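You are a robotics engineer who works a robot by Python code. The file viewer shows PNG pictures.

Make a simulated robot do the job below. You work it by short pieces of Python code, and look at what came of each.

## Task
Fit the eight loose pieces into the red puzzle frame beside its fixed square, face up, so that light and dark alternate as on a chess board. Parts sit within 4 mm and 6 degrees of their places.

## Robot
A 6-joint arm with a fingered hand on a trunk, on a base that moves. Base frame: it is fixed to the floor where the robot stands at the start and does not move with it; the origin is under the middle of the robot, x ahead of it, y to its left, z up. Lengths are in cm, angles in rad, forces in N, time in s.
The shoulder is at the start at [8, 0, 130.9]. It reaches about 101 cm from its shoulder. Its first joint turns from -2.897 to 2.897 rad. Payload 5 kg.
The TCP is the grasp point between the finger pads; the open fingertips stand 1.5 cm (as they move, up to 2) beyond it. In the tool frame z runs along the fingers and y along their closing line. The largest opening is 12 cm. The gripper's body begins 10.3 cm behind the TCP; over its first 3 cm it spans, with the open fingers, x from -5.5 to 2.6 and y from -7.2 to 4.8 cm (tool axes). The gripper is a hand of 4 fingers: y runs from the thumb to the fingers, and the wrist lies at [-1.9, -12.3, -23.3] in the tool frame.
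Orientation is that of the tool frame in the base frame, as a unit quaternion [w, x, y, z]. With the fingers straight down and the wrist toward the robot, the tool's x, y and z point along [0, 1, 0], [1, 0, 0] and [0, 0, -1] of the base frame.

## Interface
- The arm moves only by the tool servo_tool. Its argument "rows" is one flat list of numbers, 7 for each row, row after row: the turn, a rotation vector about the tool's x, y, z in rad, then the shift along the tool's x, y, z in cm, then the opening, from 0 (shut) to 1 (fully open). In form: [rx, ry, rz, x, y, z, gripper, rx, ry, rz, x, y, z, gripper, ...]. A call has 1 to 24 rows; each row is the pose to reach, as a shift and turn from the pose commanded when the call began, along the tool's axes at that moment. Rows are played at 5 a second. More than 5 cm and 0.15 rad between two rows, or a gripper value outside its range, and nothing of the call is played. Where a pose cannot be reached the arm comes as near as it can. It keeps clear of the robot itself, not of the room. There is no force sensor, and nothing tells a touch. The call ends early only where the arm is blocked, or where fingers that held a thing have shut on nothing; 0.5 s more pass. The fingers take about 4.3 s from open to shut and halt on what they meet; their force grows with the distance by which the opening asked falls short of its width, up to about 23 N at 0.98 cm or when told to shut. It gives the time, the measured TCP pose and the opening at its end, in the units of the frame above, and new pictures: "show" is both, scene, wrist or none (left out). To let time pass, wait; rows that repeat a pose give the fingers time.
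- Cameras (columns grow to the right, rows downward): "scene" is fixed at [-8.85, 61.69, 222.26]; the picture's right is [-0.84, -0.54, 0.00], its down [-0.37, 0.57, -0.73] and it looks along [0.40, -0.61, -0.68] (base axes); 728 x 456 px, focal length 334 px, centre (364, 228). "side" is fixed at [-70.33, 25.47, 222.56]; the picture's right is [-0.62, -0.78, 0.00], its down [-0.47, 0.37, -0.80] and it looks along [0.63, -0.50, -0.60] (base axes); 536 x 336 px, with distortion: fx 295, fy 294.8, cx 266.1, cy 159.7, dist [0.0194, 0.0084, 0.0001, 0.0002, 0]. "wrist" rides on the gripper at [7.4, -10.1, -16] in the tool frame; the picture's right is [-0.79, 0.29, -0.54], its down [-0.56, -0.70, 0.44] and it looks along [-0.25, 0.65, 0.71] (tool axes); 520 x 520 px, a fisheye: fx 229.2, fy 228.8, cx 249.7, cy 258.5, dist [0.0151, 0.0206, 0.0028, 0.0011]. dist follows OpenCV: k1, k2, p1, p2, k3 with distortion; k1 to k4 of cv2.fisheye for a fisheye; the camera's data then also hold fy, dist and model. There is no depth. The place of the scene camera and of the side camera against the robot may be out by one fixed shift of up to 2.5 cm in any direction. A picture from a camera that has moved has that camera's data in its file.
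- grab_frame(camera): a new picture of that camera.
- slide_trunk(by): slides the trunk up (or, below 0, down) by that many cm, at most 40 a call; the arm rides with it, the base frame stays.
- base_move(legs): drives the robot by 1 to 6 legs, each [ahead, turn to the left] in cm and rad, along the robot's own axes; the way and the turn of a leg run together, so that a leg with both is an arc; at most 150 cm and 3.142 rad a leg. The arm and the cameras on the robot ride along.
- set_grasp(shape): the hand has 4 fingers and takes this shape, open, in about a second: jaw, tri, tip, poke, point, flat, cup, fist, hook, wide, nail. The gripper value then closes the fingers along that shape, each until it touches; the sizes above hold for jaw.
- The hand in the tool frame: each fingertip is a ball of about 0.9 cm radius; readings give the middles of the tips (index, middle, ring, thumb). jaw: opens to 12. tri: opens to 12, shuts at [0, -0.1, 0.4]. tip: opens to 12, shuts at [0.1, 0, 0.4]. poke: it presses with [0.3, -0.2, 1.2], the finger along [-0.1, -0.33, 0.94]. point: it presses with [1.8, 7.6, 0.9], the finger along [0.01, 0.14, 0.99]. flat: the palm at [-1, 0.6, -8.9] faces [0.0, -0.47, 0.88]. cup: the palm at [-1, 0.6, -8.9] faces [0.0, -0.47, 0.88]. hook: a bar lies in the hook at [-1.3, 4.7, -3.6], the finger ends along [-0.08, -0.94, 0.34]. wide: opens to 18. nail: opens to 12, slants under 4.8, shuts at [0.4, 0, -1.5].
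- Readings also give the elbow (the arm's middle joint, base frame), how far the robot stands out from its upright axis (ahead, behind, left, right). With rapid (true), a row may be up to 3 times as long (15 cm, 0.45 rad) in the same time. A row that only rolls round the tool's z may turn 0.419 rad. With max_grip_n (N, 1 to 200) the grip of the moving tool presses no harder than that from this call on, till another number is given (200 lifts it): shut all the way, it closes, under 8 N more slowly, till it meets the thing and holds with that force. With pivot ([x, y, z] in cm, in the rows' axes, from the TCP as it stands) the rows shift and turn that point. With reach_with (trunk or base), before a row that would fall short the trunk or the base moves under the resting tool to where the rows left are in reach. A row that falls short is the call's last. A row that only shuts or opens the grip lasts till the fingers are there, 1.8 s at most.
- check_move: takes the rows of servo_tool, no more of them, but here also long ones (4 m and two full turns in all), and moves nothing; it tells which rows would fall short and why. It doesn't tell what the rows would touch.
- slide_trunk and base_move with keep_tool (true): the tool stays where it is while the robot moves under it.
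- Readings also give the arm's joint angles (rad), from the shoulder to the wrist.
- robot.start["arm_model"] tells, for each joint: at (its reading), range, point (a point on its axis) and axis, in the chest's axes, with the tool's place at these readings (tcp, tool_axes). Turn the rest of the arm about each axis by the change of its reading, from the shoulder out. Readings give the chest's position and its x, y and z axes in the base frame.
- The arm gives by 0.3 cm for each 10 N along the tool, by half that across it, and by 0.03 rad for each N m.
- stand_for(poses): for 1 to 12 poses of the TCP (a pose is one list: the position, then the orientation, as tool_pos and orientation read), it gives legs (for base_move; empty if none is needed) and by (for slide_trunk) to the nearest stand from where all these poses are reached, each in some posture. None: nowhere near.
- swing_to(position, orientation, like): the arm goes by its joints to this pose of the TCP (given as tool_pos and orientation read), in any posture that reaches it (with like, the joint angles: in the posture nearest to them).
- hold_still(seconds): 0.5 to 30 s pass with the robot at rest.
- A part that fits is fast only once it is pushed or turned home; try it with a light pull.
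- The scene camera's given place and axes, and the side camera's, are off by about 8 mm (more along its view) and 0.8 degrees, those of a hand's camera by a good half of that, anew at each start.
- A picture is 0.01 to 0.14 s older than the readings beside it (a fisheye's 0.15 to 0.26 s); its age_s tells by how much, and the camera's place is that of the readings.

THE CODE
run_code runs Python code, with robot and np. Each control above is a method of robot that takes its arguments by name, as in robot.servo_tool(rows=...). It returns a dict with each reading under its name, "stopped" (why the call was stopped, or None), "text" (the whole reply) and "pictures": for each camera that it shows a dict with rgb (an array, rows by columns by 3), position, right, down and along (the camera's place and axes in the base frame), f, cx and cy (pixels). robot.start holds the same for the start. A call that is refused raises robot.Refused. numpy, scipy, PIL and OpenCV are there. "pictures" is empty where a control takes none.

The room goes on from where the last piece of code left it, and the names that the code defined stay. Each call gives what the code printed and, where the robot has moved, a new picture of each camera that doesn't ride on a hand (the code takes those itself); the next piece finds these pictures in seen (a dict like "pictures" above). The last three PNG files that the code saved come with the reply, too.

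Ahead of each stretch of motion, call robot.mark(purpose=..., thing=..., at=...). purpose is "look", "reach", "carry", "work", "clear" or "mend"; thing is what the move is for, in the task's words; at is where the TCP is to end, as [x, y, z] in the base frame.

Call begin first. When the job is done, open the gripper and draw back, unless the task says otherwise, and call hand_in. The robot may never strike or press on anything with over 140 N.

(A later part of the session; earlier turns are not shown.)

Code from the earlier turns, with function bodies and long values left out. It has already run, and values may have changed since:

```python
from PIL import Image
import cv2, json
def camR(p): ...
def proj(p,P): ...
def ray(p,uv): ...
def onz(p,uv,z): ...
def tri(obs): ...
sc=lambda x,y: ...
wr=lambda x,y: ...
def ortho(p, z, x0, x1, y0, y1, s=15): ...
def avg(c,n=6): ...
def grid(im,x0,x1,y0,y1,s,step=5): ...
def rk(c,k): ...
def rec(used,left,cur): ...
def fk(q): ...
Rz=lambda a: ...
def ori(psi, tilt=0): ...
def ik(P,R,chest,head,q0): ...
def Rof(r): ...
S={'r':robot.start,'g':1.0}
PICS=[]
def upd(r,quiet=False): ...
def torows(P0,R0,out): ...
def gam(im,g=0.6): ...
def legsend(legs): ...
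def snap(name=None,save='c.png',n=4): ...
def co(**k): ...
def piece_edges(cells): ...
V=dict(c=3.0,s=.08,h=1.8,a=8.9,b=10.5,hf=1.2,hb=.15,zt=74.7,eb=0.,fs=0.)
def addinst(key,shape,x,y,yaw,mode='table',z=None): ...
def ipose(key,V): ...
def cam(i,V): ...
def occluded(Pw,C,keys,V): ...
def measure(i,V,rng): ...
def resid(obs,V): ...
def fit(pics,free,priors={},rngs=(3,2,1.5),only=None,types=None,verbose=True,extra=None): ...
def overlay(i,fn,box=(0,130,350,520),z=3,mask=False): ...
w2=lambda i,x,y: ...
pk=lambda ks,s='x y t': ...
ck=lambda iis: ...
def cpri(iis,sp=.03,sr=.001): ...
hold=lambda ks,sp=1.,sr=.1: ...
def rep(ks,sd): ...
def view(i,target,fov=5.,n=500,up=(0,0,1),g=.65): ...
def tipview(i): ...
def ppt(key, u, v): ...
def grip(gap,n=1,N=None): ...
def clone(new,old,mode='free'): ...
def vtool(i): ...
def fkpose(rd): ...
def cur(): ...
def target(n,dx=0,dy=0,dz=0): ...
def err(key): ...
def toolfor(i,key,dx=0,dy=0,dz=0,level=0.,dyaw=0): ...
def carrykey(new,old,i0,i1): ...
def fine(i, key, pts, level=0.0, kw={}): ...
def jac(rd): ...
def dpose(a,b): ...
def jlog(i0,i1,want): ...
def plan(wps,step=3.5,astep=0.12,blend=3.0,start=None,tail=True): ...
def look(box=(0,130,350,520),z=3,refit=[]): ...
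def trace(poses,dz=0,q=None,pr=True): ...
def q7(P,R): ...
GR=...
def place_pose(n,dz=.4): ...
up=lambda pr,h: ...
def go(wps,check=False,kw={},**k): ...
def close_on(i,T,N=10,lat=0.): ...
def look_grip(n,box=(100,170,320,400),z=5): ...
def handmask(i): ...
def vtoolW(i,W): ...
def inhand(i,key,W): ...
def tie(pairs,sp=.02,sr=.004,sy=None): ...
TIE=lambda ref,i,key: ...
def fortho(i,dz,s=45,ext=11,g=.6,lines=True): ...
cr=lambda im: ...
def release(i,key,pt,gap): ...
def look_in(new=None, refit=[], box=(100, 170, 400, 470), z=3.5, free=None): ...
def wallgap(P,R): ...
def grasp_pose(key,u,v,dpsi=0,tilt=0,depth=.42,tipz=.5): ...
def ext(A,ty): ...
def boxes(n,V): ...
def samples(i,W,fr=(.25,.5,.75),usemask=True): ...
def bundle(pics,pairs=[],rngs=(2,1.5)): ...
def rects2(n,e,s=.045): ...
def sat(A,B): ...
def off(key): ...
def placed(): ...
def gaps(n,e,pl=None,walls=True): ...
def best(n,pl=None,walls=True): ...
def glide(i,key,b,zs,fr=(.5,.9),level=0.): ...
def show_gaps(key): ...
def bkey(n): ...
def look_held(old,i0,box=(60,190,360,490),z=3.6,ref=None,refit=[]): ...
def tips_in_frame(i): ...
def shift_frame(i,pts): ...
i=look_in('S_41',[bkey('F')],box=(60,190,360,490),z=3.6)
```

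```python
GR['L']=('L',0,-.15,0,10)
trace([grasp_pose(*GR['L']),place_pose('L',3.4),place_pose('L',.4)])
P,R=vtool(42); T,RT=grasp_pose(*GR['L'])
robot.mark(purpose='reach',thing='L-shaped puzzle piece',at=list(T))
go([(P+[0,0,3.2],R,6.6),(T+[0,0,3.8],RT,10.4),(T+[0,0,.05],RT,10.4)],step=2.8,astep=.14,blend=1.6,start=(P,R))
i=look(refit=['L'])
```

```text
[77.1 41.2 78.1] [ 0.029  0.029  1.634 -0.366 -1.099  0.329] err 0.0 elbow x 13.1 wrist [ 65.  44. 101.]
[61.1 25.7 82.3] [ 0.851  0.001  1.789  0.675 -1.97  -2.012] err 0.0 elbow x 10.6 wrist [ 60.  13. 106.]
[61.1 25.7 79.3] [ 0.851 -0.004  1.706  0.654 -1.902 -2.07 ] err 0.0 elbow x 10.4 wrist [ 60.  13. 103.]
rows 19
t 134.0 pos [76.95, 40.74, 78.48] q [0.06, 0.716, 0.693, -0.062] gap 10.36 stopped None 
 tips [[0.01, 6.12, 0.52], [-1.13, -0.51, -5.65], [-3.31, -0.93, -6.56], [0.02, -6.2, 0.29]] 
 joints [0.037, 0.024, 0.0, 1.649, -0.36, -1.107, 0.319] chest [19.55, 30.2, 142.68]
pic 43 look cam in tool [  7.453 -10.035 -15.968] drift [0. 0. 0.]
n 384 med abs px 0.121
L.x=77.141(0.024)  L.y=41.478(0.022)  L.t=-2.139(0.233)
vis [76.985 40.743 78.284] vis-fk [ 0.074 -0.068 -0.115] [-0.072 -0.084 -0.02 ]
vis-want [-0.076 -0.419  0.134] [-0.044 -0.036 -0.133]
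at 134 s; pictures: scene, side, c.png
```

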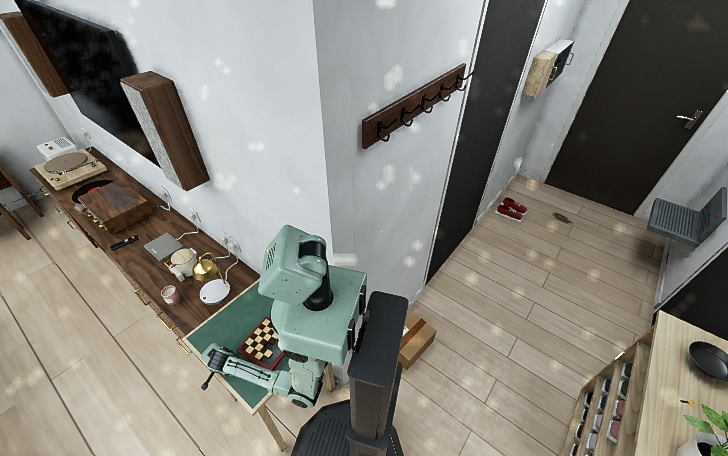

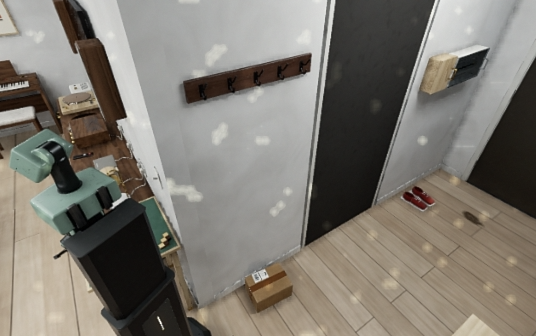

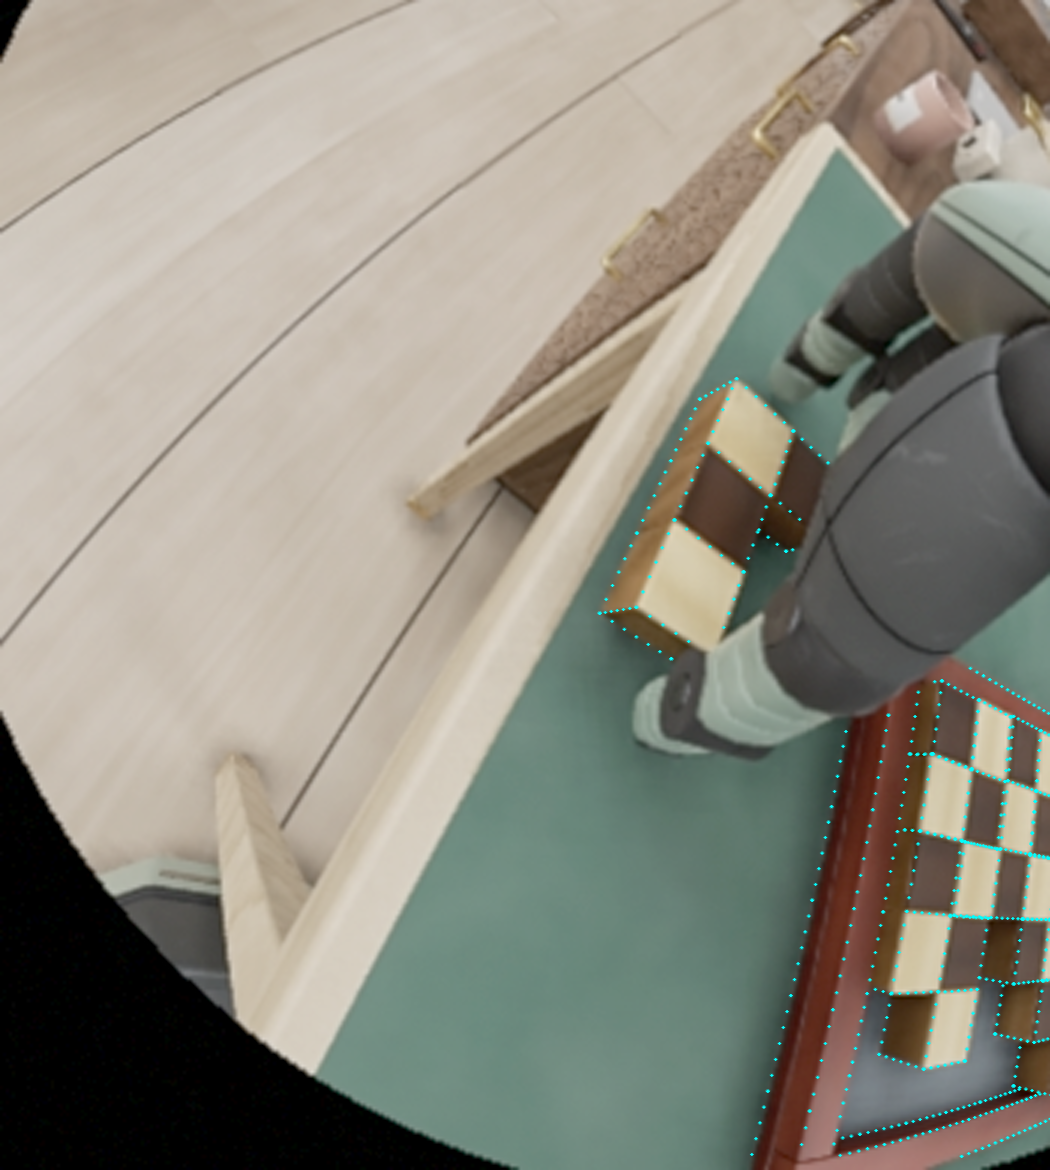

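```python
T,RT=grasp_pose(*GR['L'])
close_on(43,T,lat=1.0)
i,key=look_grip('L'); S['ref']=(i,key)
tp=np.array(S['r']['fingertips']); assert 9.2<tp[0,1]-tp[3,1]<10.3 and vtool(i)[0][2]<78.22
P,R=vtool(i); T,RT=toolfor(i,key,-.45,.65,1.85)
robot.mark(purpose='carry',thing='L-shaped puzzle piece',at=list(toolfor(i,key,0,0,.5)[0]))
go([(P+[0,0,4.0],R,0),(T+[0,0,1.4],RT,0),(T,RT,0)],step=2.6,astep=.135,blend=1.4,start=(P,R))
i,key=look_held(key,i,box=(100,170,420,490),z=3.4)
```

```text
t 136.3 pos [77.17, 41.27, 78.15] q [0.06, 0.716, 0.693, -0.062] gap 7.67 stopped None 
 tips [[0.01, 5.05, 0.59], [-1.16, -0.37, -6.72], [-3.25, -0.7, -7.48], [0.01, -4.71, 0.29]] 
 joints [0.026, 0.03, 0.0, 1.637, -0.367, -1.103, 0.333] chest [19.55, 30.2, 142.68]
pic 44 grip cam in tool [  7.301  -9.973 -15.965] drift [0. 0. 0.]
n 372 med abs px 0.116
L_44.x=77.442(0.026)  L_44.y=41.436(0.024)  L_44.z=76.129(0.010)  L_44.t=-2.044(0.244)  L_44.rx=-0.014(0.113)  L_44.ry=0.007(0.111)
vis [77.08  41.19  78.053] in hand [0.589 0.352 1.851] up [-0.174  0.001 -0.985] x [-0.003  1.     0.002]
tip depth under top [np.float64(0.55), np.float64(0.27)]
rows 21
t 140.9 pos [60.58, 26.19, 80.72] q [0.088, -0.031, 0.996, 0.005] gap 7.64 stopped None 
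 tips [[0.01, 5.05, 0.59], [-1.15, -0.24, -6.87], [-3.34, -0.48, -7.83], [0.13, -4.68, 0.22]] 
 joints [0.848, -0.019, 0.0, 1.766, 0.67, -1.937, -2.039] chest [19.55, 30.2, 142.68]
pic 45 L_44 cam in tool [  7.403 -10.144 -15.92 ] drift [0. 0. 0.]
free: L_45 offset in frame [-0.436  0.762  1.921] rot deg [ 1.42   0.708 -0.372]
   in-hand change [ 0.107  0.056 -0.057] [-1.102  0.874  0.49 ]
n 262 med abs px 0.131
tied: L_45 offset in frame [-0.373  0.76   1.878] rot deg [ 0.463 -0.166 -0.828]
   in-hand change [ 0.052  0.054 -0.002] [-0.077 -0.     0.766]
vis-want [0.12  0.054 0.033] [ 0.268 -0.139 -0.087]
tip bottoms over floor [2.36, 2.64] rim 0.99
{'T4': array([ 0.181, -0.108, -0.362]), 'U': array([ 0.085, -0.054, -0.111]), 'T5': array([ 0.102, -0.114, -0.112]), 'V': array([ 0.033,  0.076, -0.411]), 'F': array([ 0.17 , -0.04 ,  0.046]), 'S': array([ 0.133,  0.089, -0.136])}
gaps {'S': 0.56, 'near': -0.33, 'left': -0.68}
at 141 s; pictures: scene, side, c.png
```

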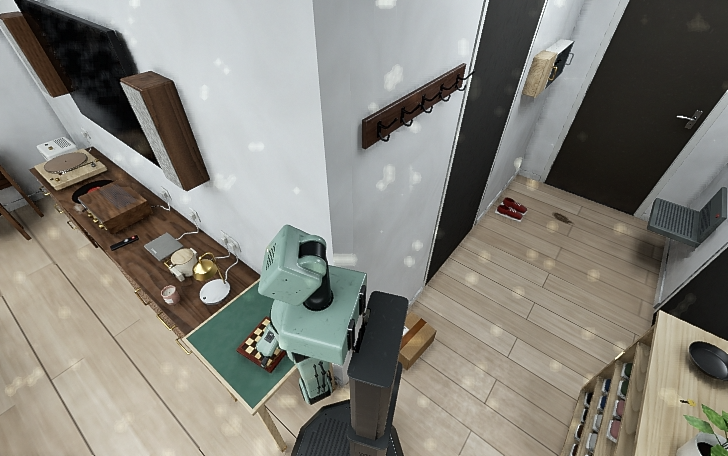

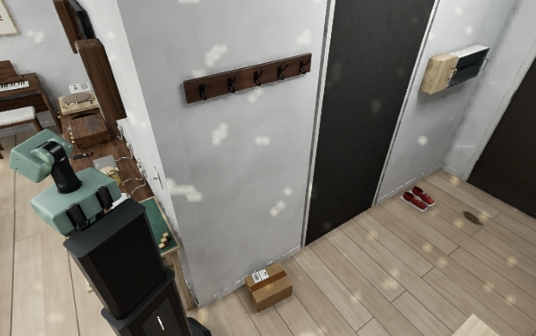

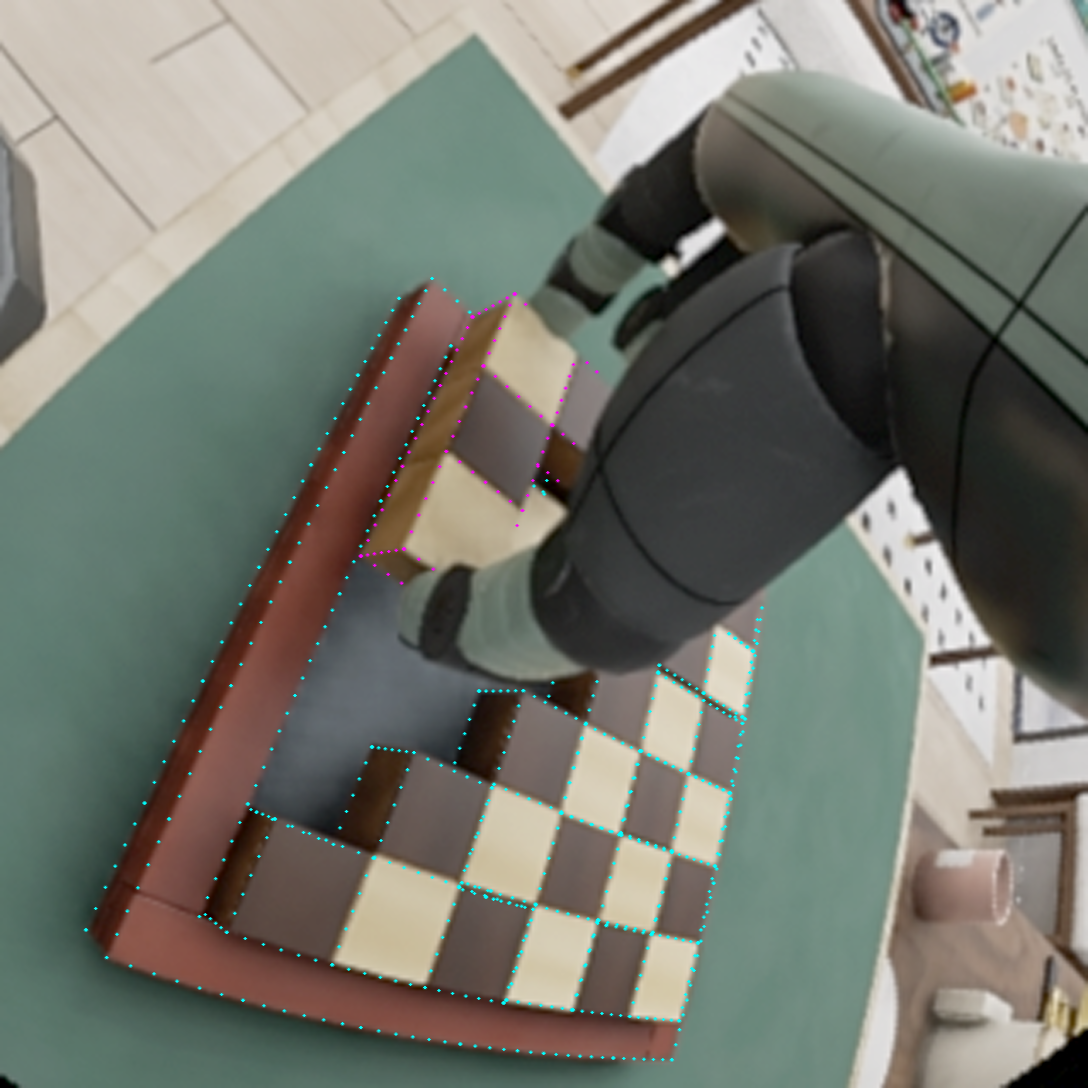

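```python
fine(45,'L_45',[(-.3,.64,1.72,-.6),(-.18,.44,1.52,-.3),(-.06,.24,1.38,-.1),(.02,.1,1.3),(.045,.035,1.27),(.05,.02,1.26),(.05,.015,1.25)])
i,key=look_held('L_45',45,box=(100,170,420,490),z=3.4)
```

```text
t 142.4 pos [61.23, 25.41, 80.1] q [0.088, -0.039, 0.995, 0.006] gap 7.64 stopped None 
 tips [[0.01, 5.05, 0.59], [-1.15, -0.24, -6.87], [-3.34, -0.48, -7.83], [0.13, -4.68, 0.22]] 
 joints [0.857, 0.007, 0.0, 1.717, 0.661, -1.936, -2.075] chest [19.55, 30.2, 142.68]
pic 46 L_45 cam in tool [  7.48  -10.131 -15.996] drift [0. 0. 0.]
free: L_46 offset in frame [ 0.12  -0.041  1.13 ] rot deg [1.268 0.434 0.83 ]
   in-hand change [0.052 0.089 0.007] [-0.945  0.54   0.316]
n 271 med abs px 0.153
tied: L_46 offset in frame [ 0.133 -0.076  1.141] rot deg [ 0.453 -0.065  0.441]
   in-hand change [ 0.039  0.054 -0.002] [-0.068  0.048  0.553]
vis-want [ 0.078 -0.087 -0.111] [0.033 0.052 0.233]
tip bottoms over floor [1.62, 1.9] rim 0.99
{'T4': array([ 0.181, -0.108, -0.362]), 'U': array([ 0.085, -0.054, -0.111]), 'T5': array([ 0.102, -0.114, -0.112]), 'V': array([ 0.033,  0.076, -0.411]), 'F': array([ 0.17 , -0.04 ,  0.046]), 'S': array([ 0.133,  0.089, -0.136])}
gaps {'S': -0.07, 'near': 0.2, 'left': 0.15}
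at 142 s; pictures: scene, side, c.png
```

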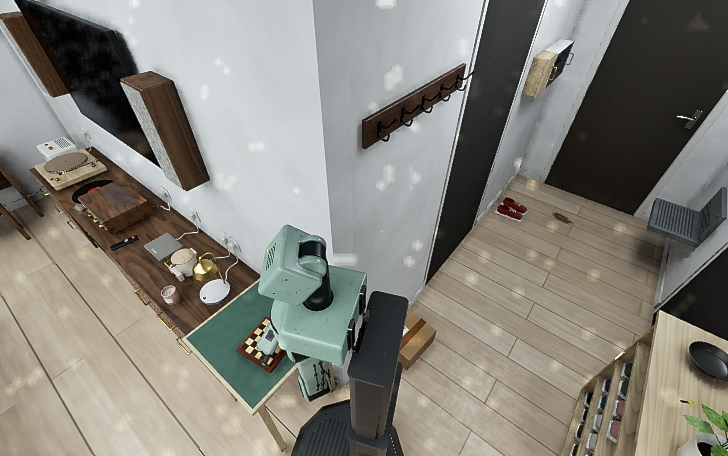

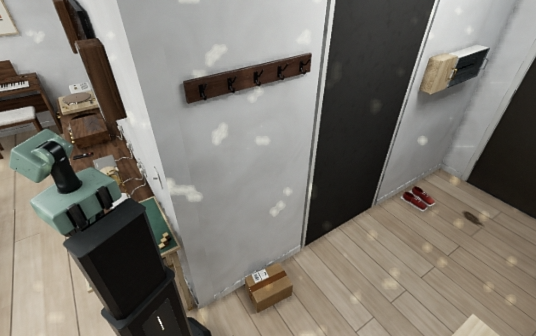

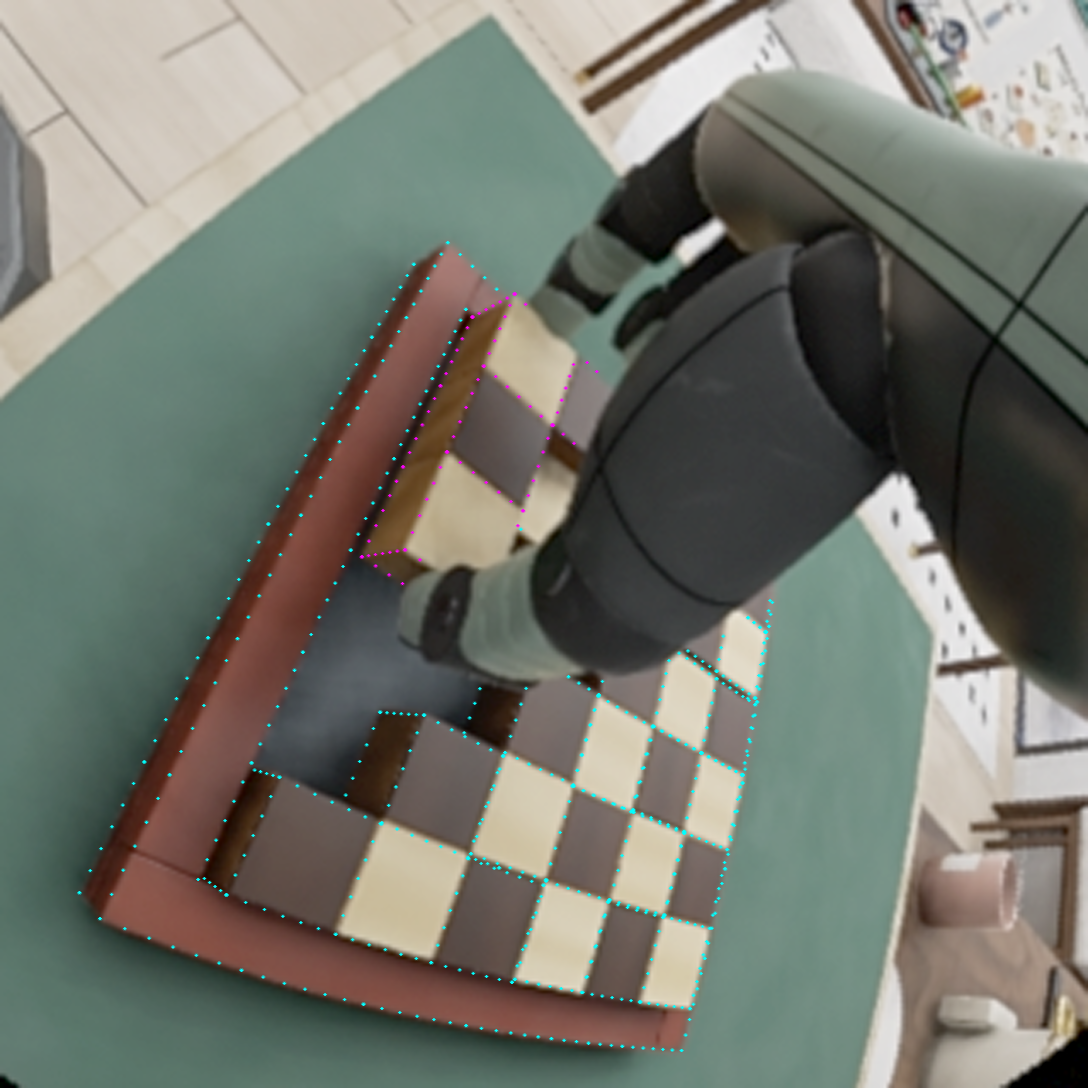

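```python
fine(46,'L_46',[(.11,-.05,1.03,.3),(.09,-.04,.86,.1),(.04,0,.72),(-.03,.06,.65),(-.07,.09,.63),(-.08,.1,.62),(-.085,.1,.62)])
i,key=look_held('L_46',46,box=(100,170,420,490),z=3.4)
```

```text
t 143.9 pos [61.06, 25.57, 79.79] q [0.088, -0.034, 0.996, 0.006] gap 7.79 stopped None 
 tips [[0.01, 5.05, 0.59], [-1.15, -0.24, -6.87], [-3.34, -0.48, -7.83], [-0.1, -4.72, 0.45]] 
 joints [0.857, -0.003, 0.0, 1.716, 0.66, -1.918, -2.075] chest [19.55, 30.17, 142.68]
pic 47 L_46 cam in tool [  7.329 -10.234 -16.08 ] drift [0. 0. 0.]
free: L_47 offset in frame [0.03  0.024 0.737] rot deg [ 1.606 -0.753  1.002]
   in-hand change [-0.019 -0.022 -0.043] [-1.444 -0.662 -0.408]
n 256 med abs px 0.167
tied: L_47 offset in frame [0.039 0.007 0.698] rot deg [ 0.47  -0.279  0.21 ]
   in-hand change [-0.02  -0.038 -0.01 ] [-0.194 -0.169  0.179]
vis-want [0.066 0.003 0.061] [-0.044  0.003 -0.18 ]
tip bottoms over floor [1.16, 1.26] rim 0.99
{'T4': array([ 0.181, -0.108, -0.362]), 'U': array([ 0.085, -0.054, -0.111]), 'T5': array([ 0.102, -0.114, -0.112]), 'V': array([ 0.033,  0.076, -0.411]), 'F': array([ 0.17 , -0.04 ,  0.046]), 'S': array([ 0.133,  0.089, -0.136])}
gaps {'S': 0.0, 'near': 0.12, 'left': 0.08}
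at 144 s; pictures: scene, side, c.png
```

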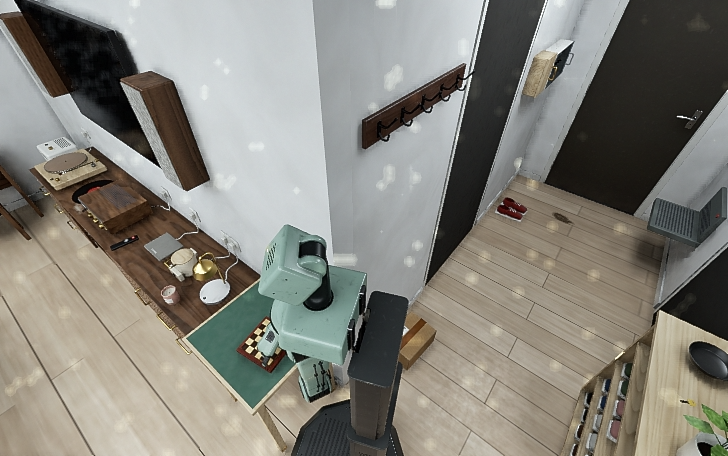

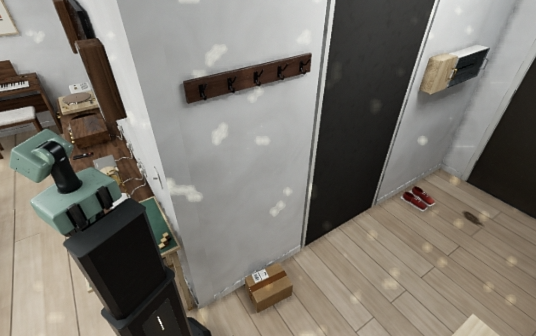

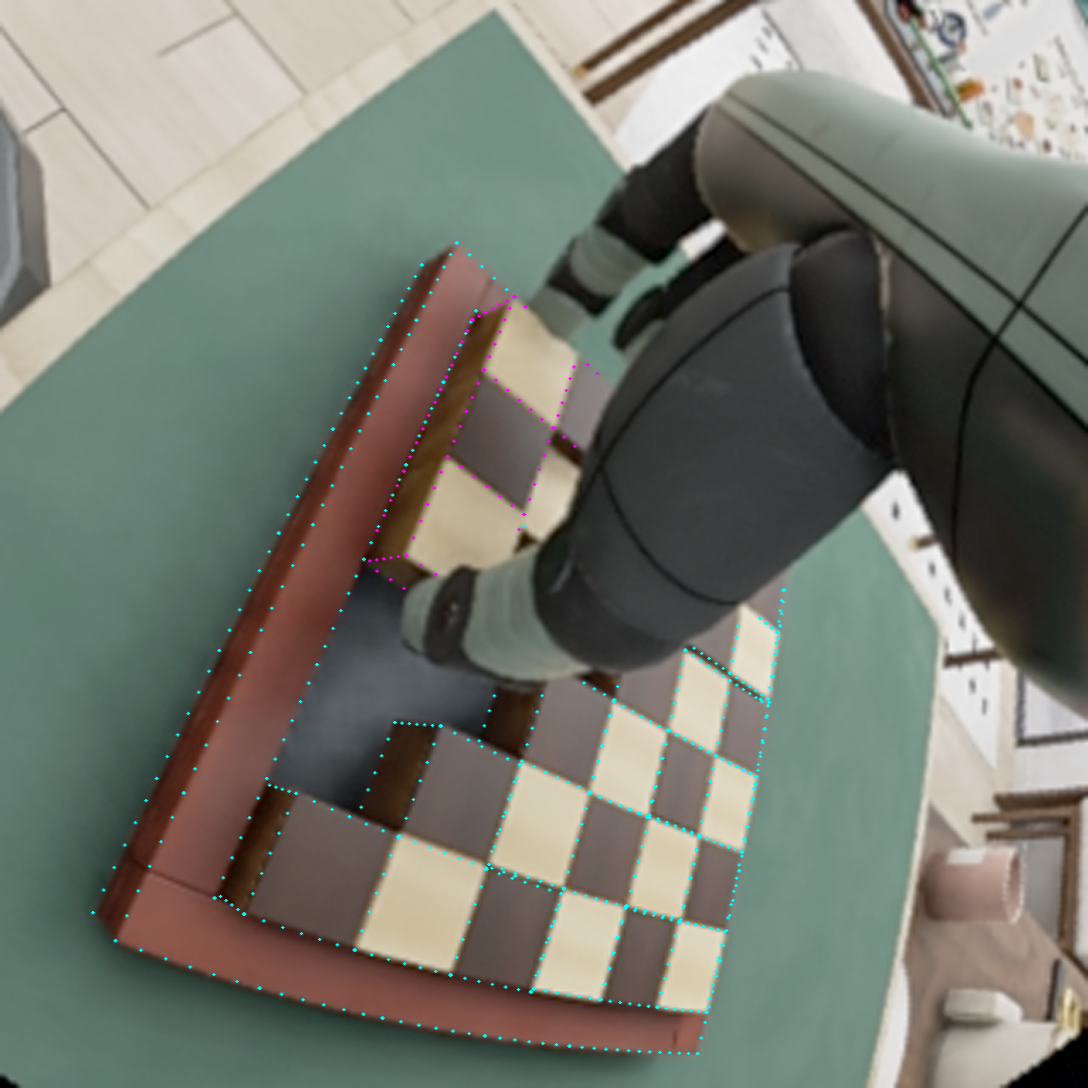

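```python
robot.mark(purpose='clear',thing='L-shaped puzzle piece',at=list(vtool(47)[0]+[0,0,4]))
release(47,'L_47',(-.04,.06,.66,.2),9.9)
i=look_in('L_47',[bkey('S')],box=(100,170,420,490),z=3.4); print(tips_in_frame(i)); b=best('W')
Image.fromarray(fortho(i,V['h'])).save('a.png')
```

```text
t 145.5 pos [60.86, 25.78, 79.58] q [0.088, -0.035, 0.995, 0.006] gap 9.96 stopped None 
 tips [[-0.02, 5.79, 0.45], [-1.15, -0.54, -5.55], [-3.29, -0.79, -6.72], [0.04, -5.97, 0.35]] 
 joints [0.855, -0.005, 0.0, 1.716, 0.66, -1.918, -2.077] chest [19.55, 30.19, 142.68]
pic 48 in cam in tool [  7.361 -10.121 -15.984] drift [0. 0. 0.]
n 268 med abs px 0.144
Si48 offset in frame [0.146 0.036 0.   ] rot deg [0.    0.    0.075]
     sd [0.049 0.101 1.055]
Li48 offset in frame [-0.037  0.076  0.   ] rot deg [0.   0.   0.12]
     sd [0.015 0.021 0.239]
free check tmp offset in frame [-0.089  0.035  0.059] rot deg [-0.089  0.42   0.06 ]
[array([-6.8  ,  9.824,  2.163]), array([-6.745, -1.936,  2.179])]
W best [ 0.048 -0.005  0.075] {'T4': 0.16, 'T5': 0.14, 'F': 0.13, 'S': 0.13, 'L': 0.17, 'near': 0.15}
at 146 s; pictures: scene, side, c.png, a.png
```

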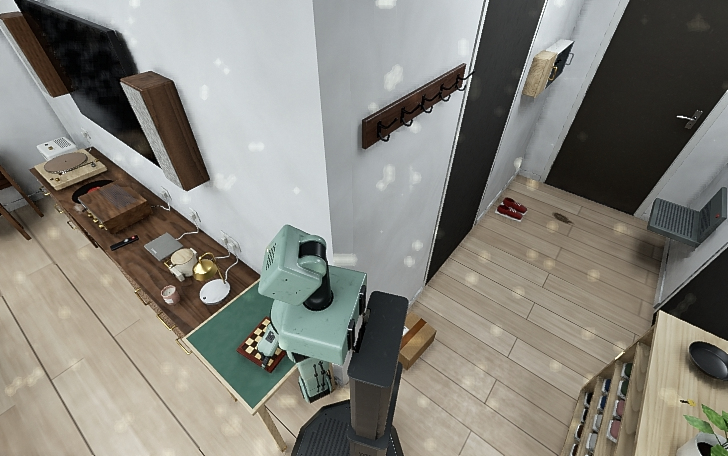

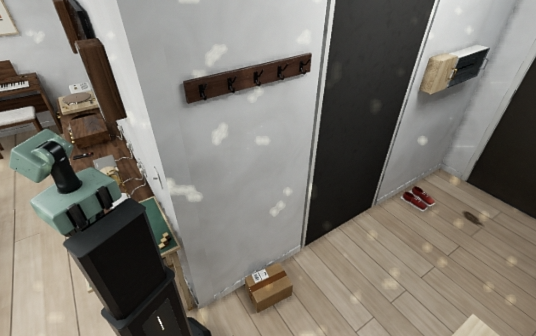

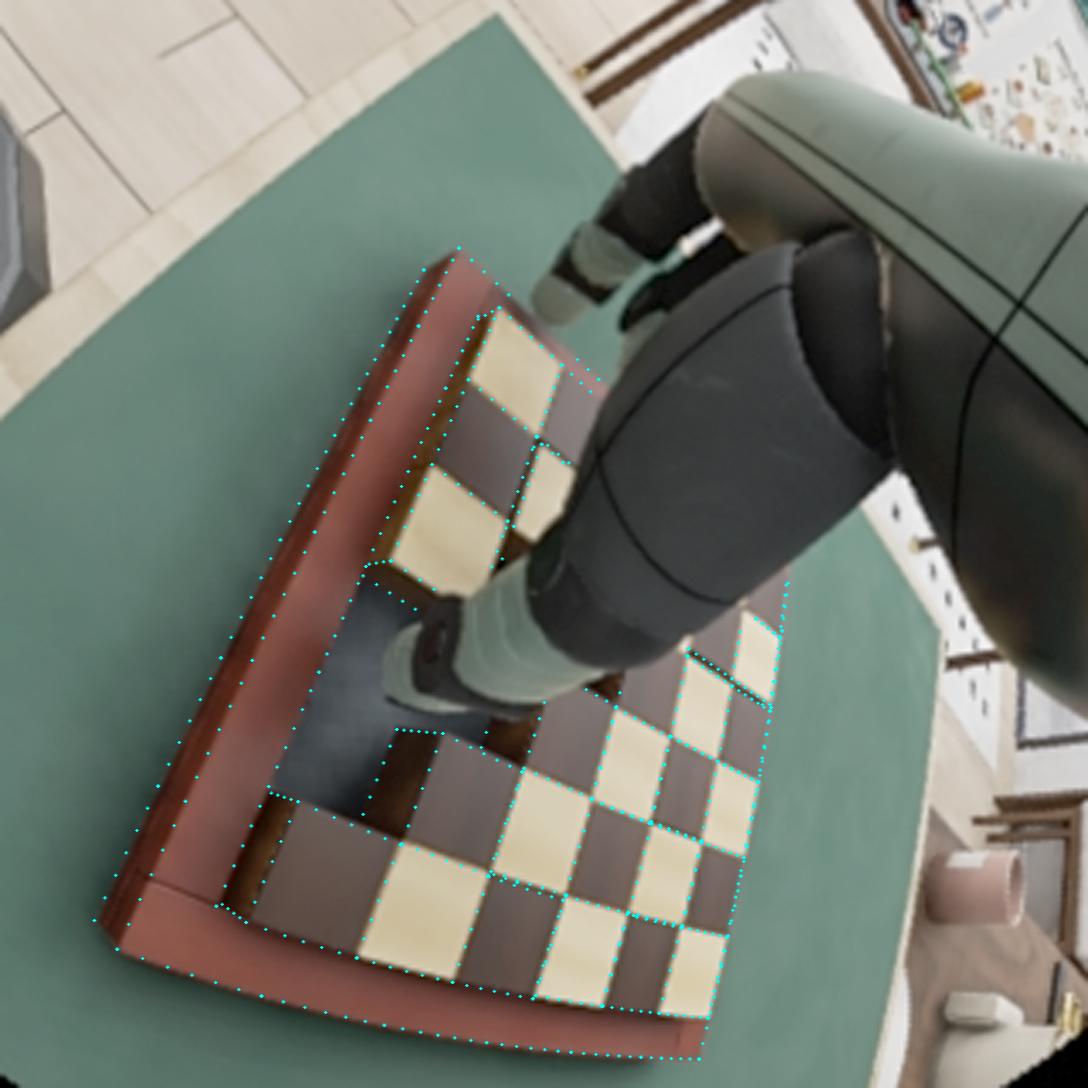

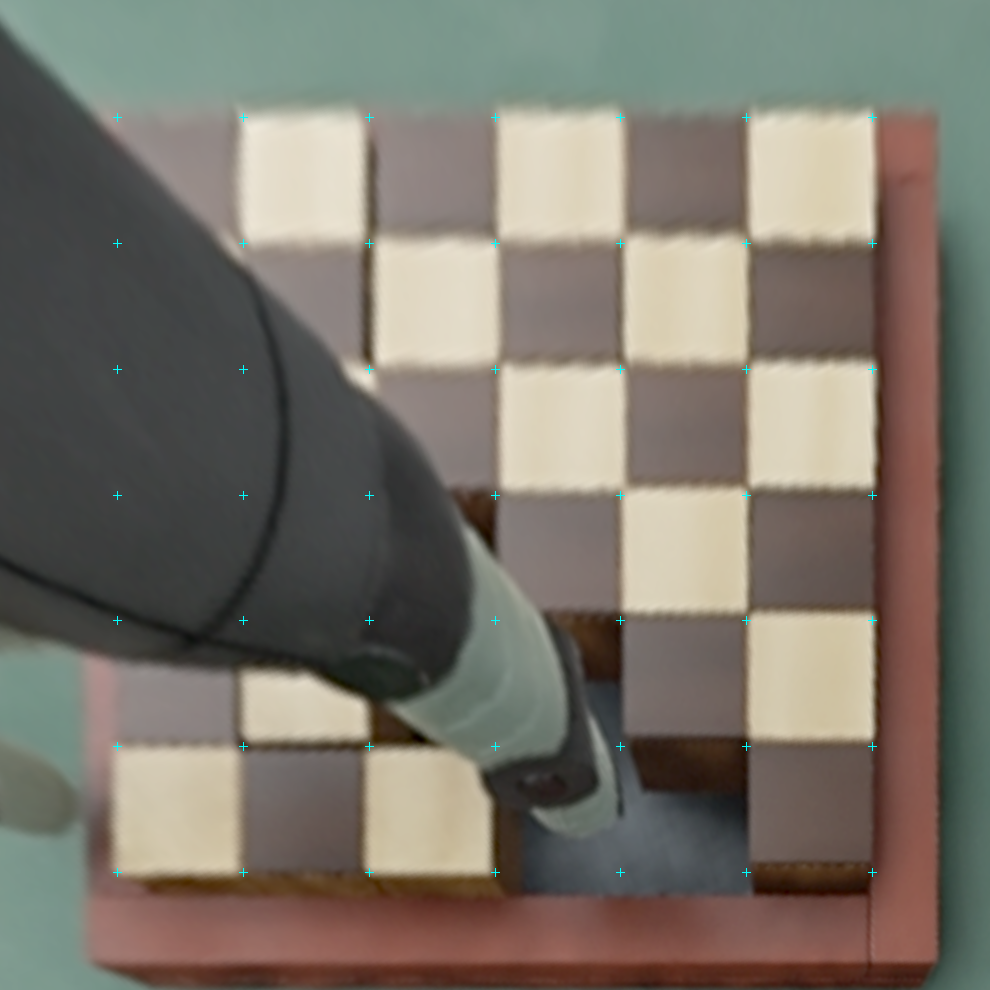

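```python
GR['W']=('W',-.5,-.15,0,16,.36)
P,R=vtool(48); T,RT=grasp_pose(*GR['W'])
wps=[(P+[0,0,2.9],R,9.8),(T+[.3,1.6,3.9],RT,7.6),(T+[0,0,.03],RT,7.6)]
P0,R0,out=plan(wps,step=2.6,astep=.135,blend=1.5,start=(P,R)); print([wallgap(a,b) for a,b,g in out])
assert min(min(wallgap(a,b)) for a,b,g in out)>1.7
robot.mark(purpose='reach',thing='W-shaped puzzle piece',at=list(T))
go(wps,step=2.6,astep=.135,blend=1.5,start=(P,R))
i=look(refit=['W'],box=(0,40,400,440),z=2.6)
```

```text
[(22.6, 9.6), (22.6, 9.6), (22.1, 9.2), (20.1, 7.9), (17.9, 6.7), (15.9, 5.7), (14.0, 5.0), (12.2, 4.4), (10.6, 4.0), (9.1, 3.7), (7.7, 3.5), (6.5, 3.5), (5.4, 3.5), (4.4, 3.6), (3.6, 3.7), (2.8, 2.9), (2.3, 2.5), (2.1, 2.2), (1.9, 2.0), (1.9, 2.0), (1.9, 2.0)]
rows 21
t 150.0 pos [55.03, 3.62, 78.34] q [0.103, 0.668, 0.731, -0.093] gap 7.65 stopped None 
 tips [[-0.05, 4.68, 0.55], [-1.25, -0.45, -5.56], [-3.26, -0.84, -6.47], [0.06, -4.77, 0.34]] 
 joints [1.349, -0.202, 0.0, 1.866, 0.508, -1.175, -1.3] chest [19.54, 30.2, 142.68]
pic 49 look cam in tool [  7.29  -10.021 -15.972] drift [0. 0. 0.]
n 395 med abs px 0.117
W.x=56.664(0.022)  W.y=3.929(0.026)  W.t=5.222(0.255)
vis [54.9    3.532 78.279] vis-fk [-0.157 -0.044 -0.136] [0.05  0.132 0.065]
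vis-want [-0.306  0.005  0.1  ] [0.027 0.044 0.232]
at 150 s; pictures: scene, side, c.png
```

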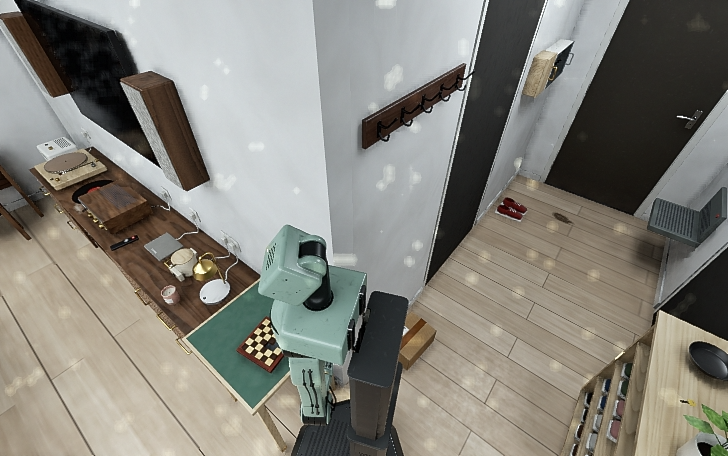

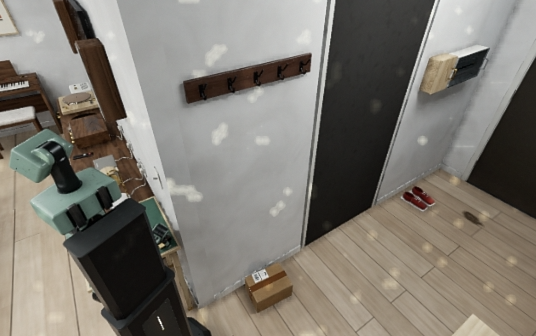

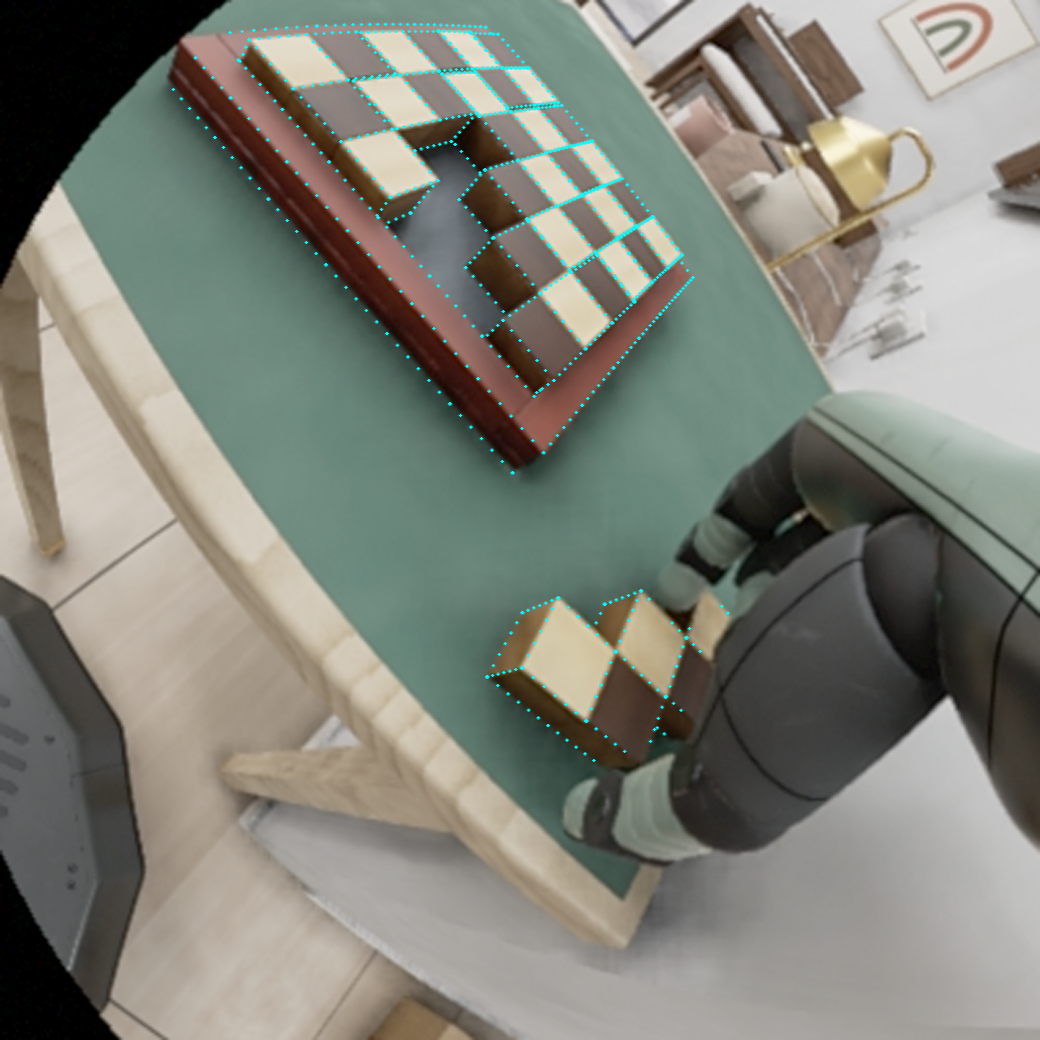

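```python
GR['W']=('W',-.5,-.08,0,16,.37)
T,RT=grasp_pose(*GR['W'])
close_on(49,T,lat=1.0)
i,key=look_grip('W'); S['ref']=(i,key)
tp=np.array(S['r']['fingertips']); assert 6.5<tp[0,1]-tp[3,1]<7.6 and vtool(i)[0][2]<78.24
P,R=vtool(i); T,RT=toolfor(i,key,.05,0,2.65)
robot.mark(purpose='carry',thing='W-shaped puzzle piece',at=list(toolfor(i,key,0,0,1.3)[0]))
wps=[(P+[.3,1,4.4],R,0),(T+[0,0,1.3],RT,0),(T,RT,0)]
P0,R0,out=plan(wps,step=2.6,astep=.135,blend=1.2,start=(P,R)); assert min(min(wallgap(a,b)) for a,b,g in out)>1.5
go(wps,step=2.6,astep=.135,blend=1.2,start=(P,R))
i,key=look_held(key,i,refit=['S'])
```

```text
t 152.5 pos [55.28, 3.79, 78.12] q [0.103, 0.668, 0.731, -0.093] gap 4.95 stopped None 
 tips [[0.08, 3.17, 0.53], [-1.13, -0.41, -6.67], [-3.28, -0.71, -7.55], [-0.01, -3.65, 0.31]] 
 joints [1.339, -0.201, 0.0, 1.859, 0.504, -1.166, -1.293] chest [19.55, 30.19, 142.68]
pic 50 grip cam in tool [  7.24  -10.03  -16.115] drift [0. 0. 0.]
n 390 med abs px 0.127
W_50.x=56.622(0.024)  W_50.y=3.946(0.027)  W_50.z=76.130(0.010)  W_50.t=5.348(0.268)  W_50.rx=-0.032(0.111)  W_50.ry=0.012(0.110)
vis [55.203  3.591 78.156] in hand [0.774 1.446 1.885] up [-0.275 -0.    -0.961] x [ 0.002  1.    -0.001]
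tip depth under top [np.float64(0.41), np.float64(0.17)]
rows 20
t 156.7 pos [63.83, 22.05, 81.54] q [0.005, 0.99, 0.028, -0.139] gap 4.95 stopped None 
 tips [[0.08, 3.17, 0.53], [-1.17, -0.32, -6.94], [-3.31, -0.56, -7.79], [-0.01, -3.65, 0.31]] 
 joints [0.267, 0.066, 0.0, 1.684, -0.702, -1.929, 1.272] chest [19.56, 30.2, 142.68]
pic 51 W_50 cam in tool [  7.349 -10.029 -16.103] drift [0. 0. 0.]
free: W_51 offset in frame [0.532 0.656 2.904] rot deg [ 0.911 -0.949  0.057]
   in-hand change [ 0.161 -0.202 -0.251] [ 0.808  1.255 -0.414]
n 281 med abs px 0.09
tied: W_51 offset in frame [0.326 0.465 2.703] rot deg [0.28  0.179 0.125]
   in-hand change [ 0.02  -0.01  -0.001] [ 0.179  0.128 -0.303]
vis-want [0.242 0.471 0.059] [-0.006  0.277 -0.116]
tip bottoms over floor [3.3, 3.54] rim 0.99
{'T4': array([ 0.181, -0.108, -0.362]), 'U': array([ 0.085, -0.054, -0.111]), 'T5': array([ 0.102, -0.114, -0.112]), 'V': array([ 0.033,  0.076, -0.411]), 'F': array([ 0.17 , -0.04 ,  0.046]), 'L': array([-0.037,  0.076,  0.12 ]), 'S': array([0.133, 0.053, 0.385])}
gaps {'T4': -0.05, 'T5': -0.13, 'F': -0.07, 'L': -0.29, 'S': -0.34, 'near': 0.42}
at 157 s; pictures: scene, side, c.png
```

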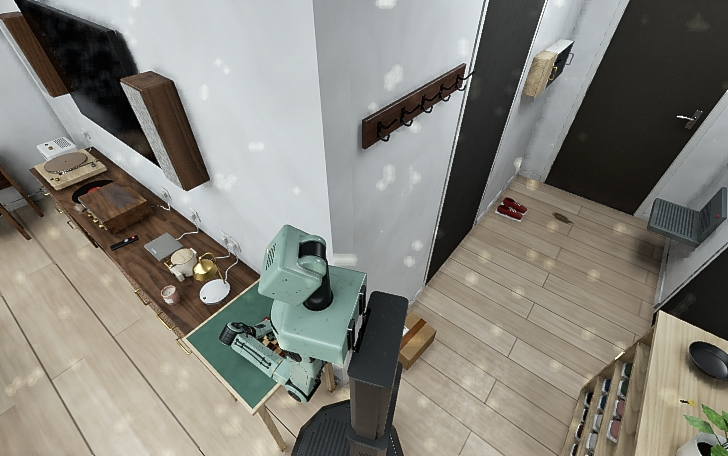

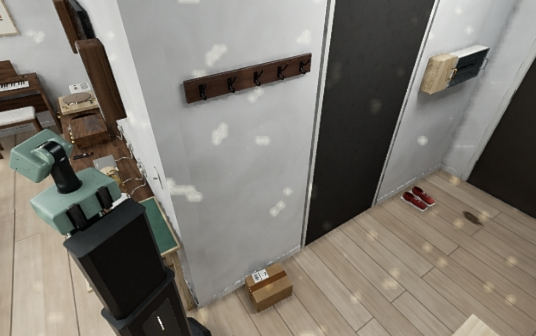

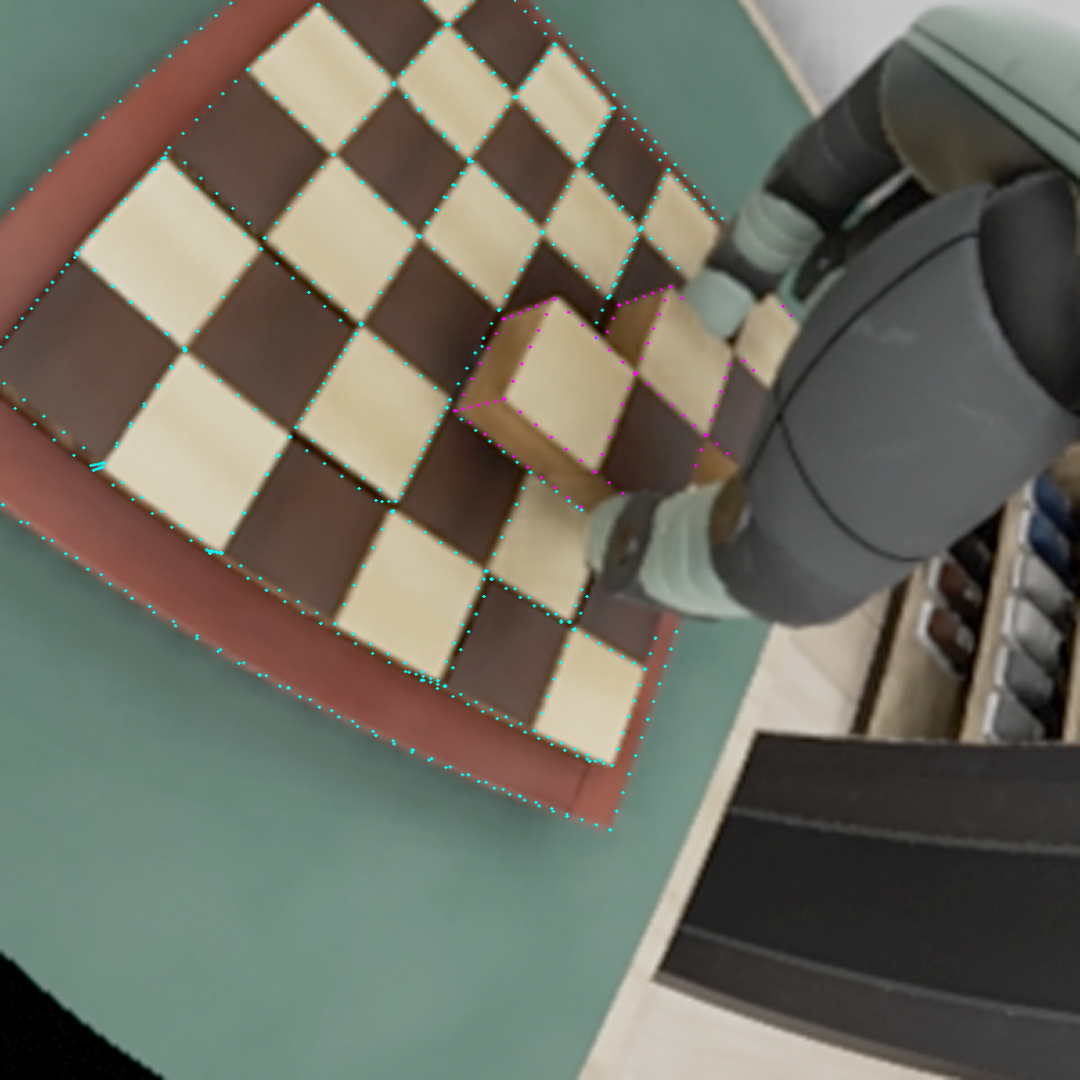

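```python
b=best('W')
glide(51,'W_51',b,[2.58,2.42,2.28,2.2,2.18,2.17],fr=(.25,.6,.88,.98))
i,key=look_held('W_51',51)
cr=lambda im:cv2.resize(gam(im)[245:365,175:295],None,fx=5,fy=5,interpolation=cv2.INTER_CUBIC)
A,B=cr(PICS[50]['rgb']),cr(PICS[i]['rgb'])
Image.fromarray(np.hstack([A,B,np.dstack([A[...,0],B[...,0],B[...,0]])])).save('a.png')
```

```text
W best [ 0.056 -0.006  0.31 ] {'T4': 0.14, 'T5': 0.14, 'F': 0.14, 'L': 0.16, 'S': 0.13, 'near': 0.15}
t 158.2 pos [63.56, 21.38, 80.97] q [0.005, 0.99, 0.028, -0.139] gap 4.95 stopped None 
 tips [[0.08, 3.17, 0.53], [-1.17, -0.32, -6.94], [-3.31, -0.56, -7.79], [-0.01, -3.65, 0.31]] 
 joints [0.283, 0.056, 0.0, 1.679, -0.7, -1.906, 1.272] chest [19.55, 30.19, 142.68]
pic 52 W_51 cam in tool [  7.343  -9.986 -16.016] drift [0. 0. 0.]
free: W_52 offset in frame [ 0.056 -0.006  2.135] rot deg [ 0.675 -0.852  0.011]
   in-hand change [ 0.129 -0.153 -0.194] [ 0.6    1.133 -0.298]
n 291 med abs px 0.09
tied: W_52 offset in frame [-0.104 -0.149  1.981] rot deg [0.258 0.116 0.084]
   in-hand change [ 0.018 -0.01  -0.001] [ 0.177  0.165 -0.25 ]
vis-want [-0.147 -0.152 -0.189] [-0.005 -0.026 -0.177]
tip bottoms over floor [2.58, 2.82] rim 0.99
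{'T4': array([ 0.181, -0.108, -0.362]), 'U': array([ 0.085, -0.054, -0.111]), 'T5': array([ 0.102, -0.114, -0.112]), 'V': array([ 0.033,  0.076, -0.411]), 'F': array([ 0.17 , -0.04 ,  0.046]), 'L': array([-0.037,  0.076,  0.12 ]), 'S': array([0.133, 0.053, 0.385])}
gaps {'T4': 0.02, 'T5': 0.3, 'F': -0.01, 'L': 0.01, 'S': 0.27, 'near': -0.01}
at 158 s; pictures: scene, side, c.png, a.png
```

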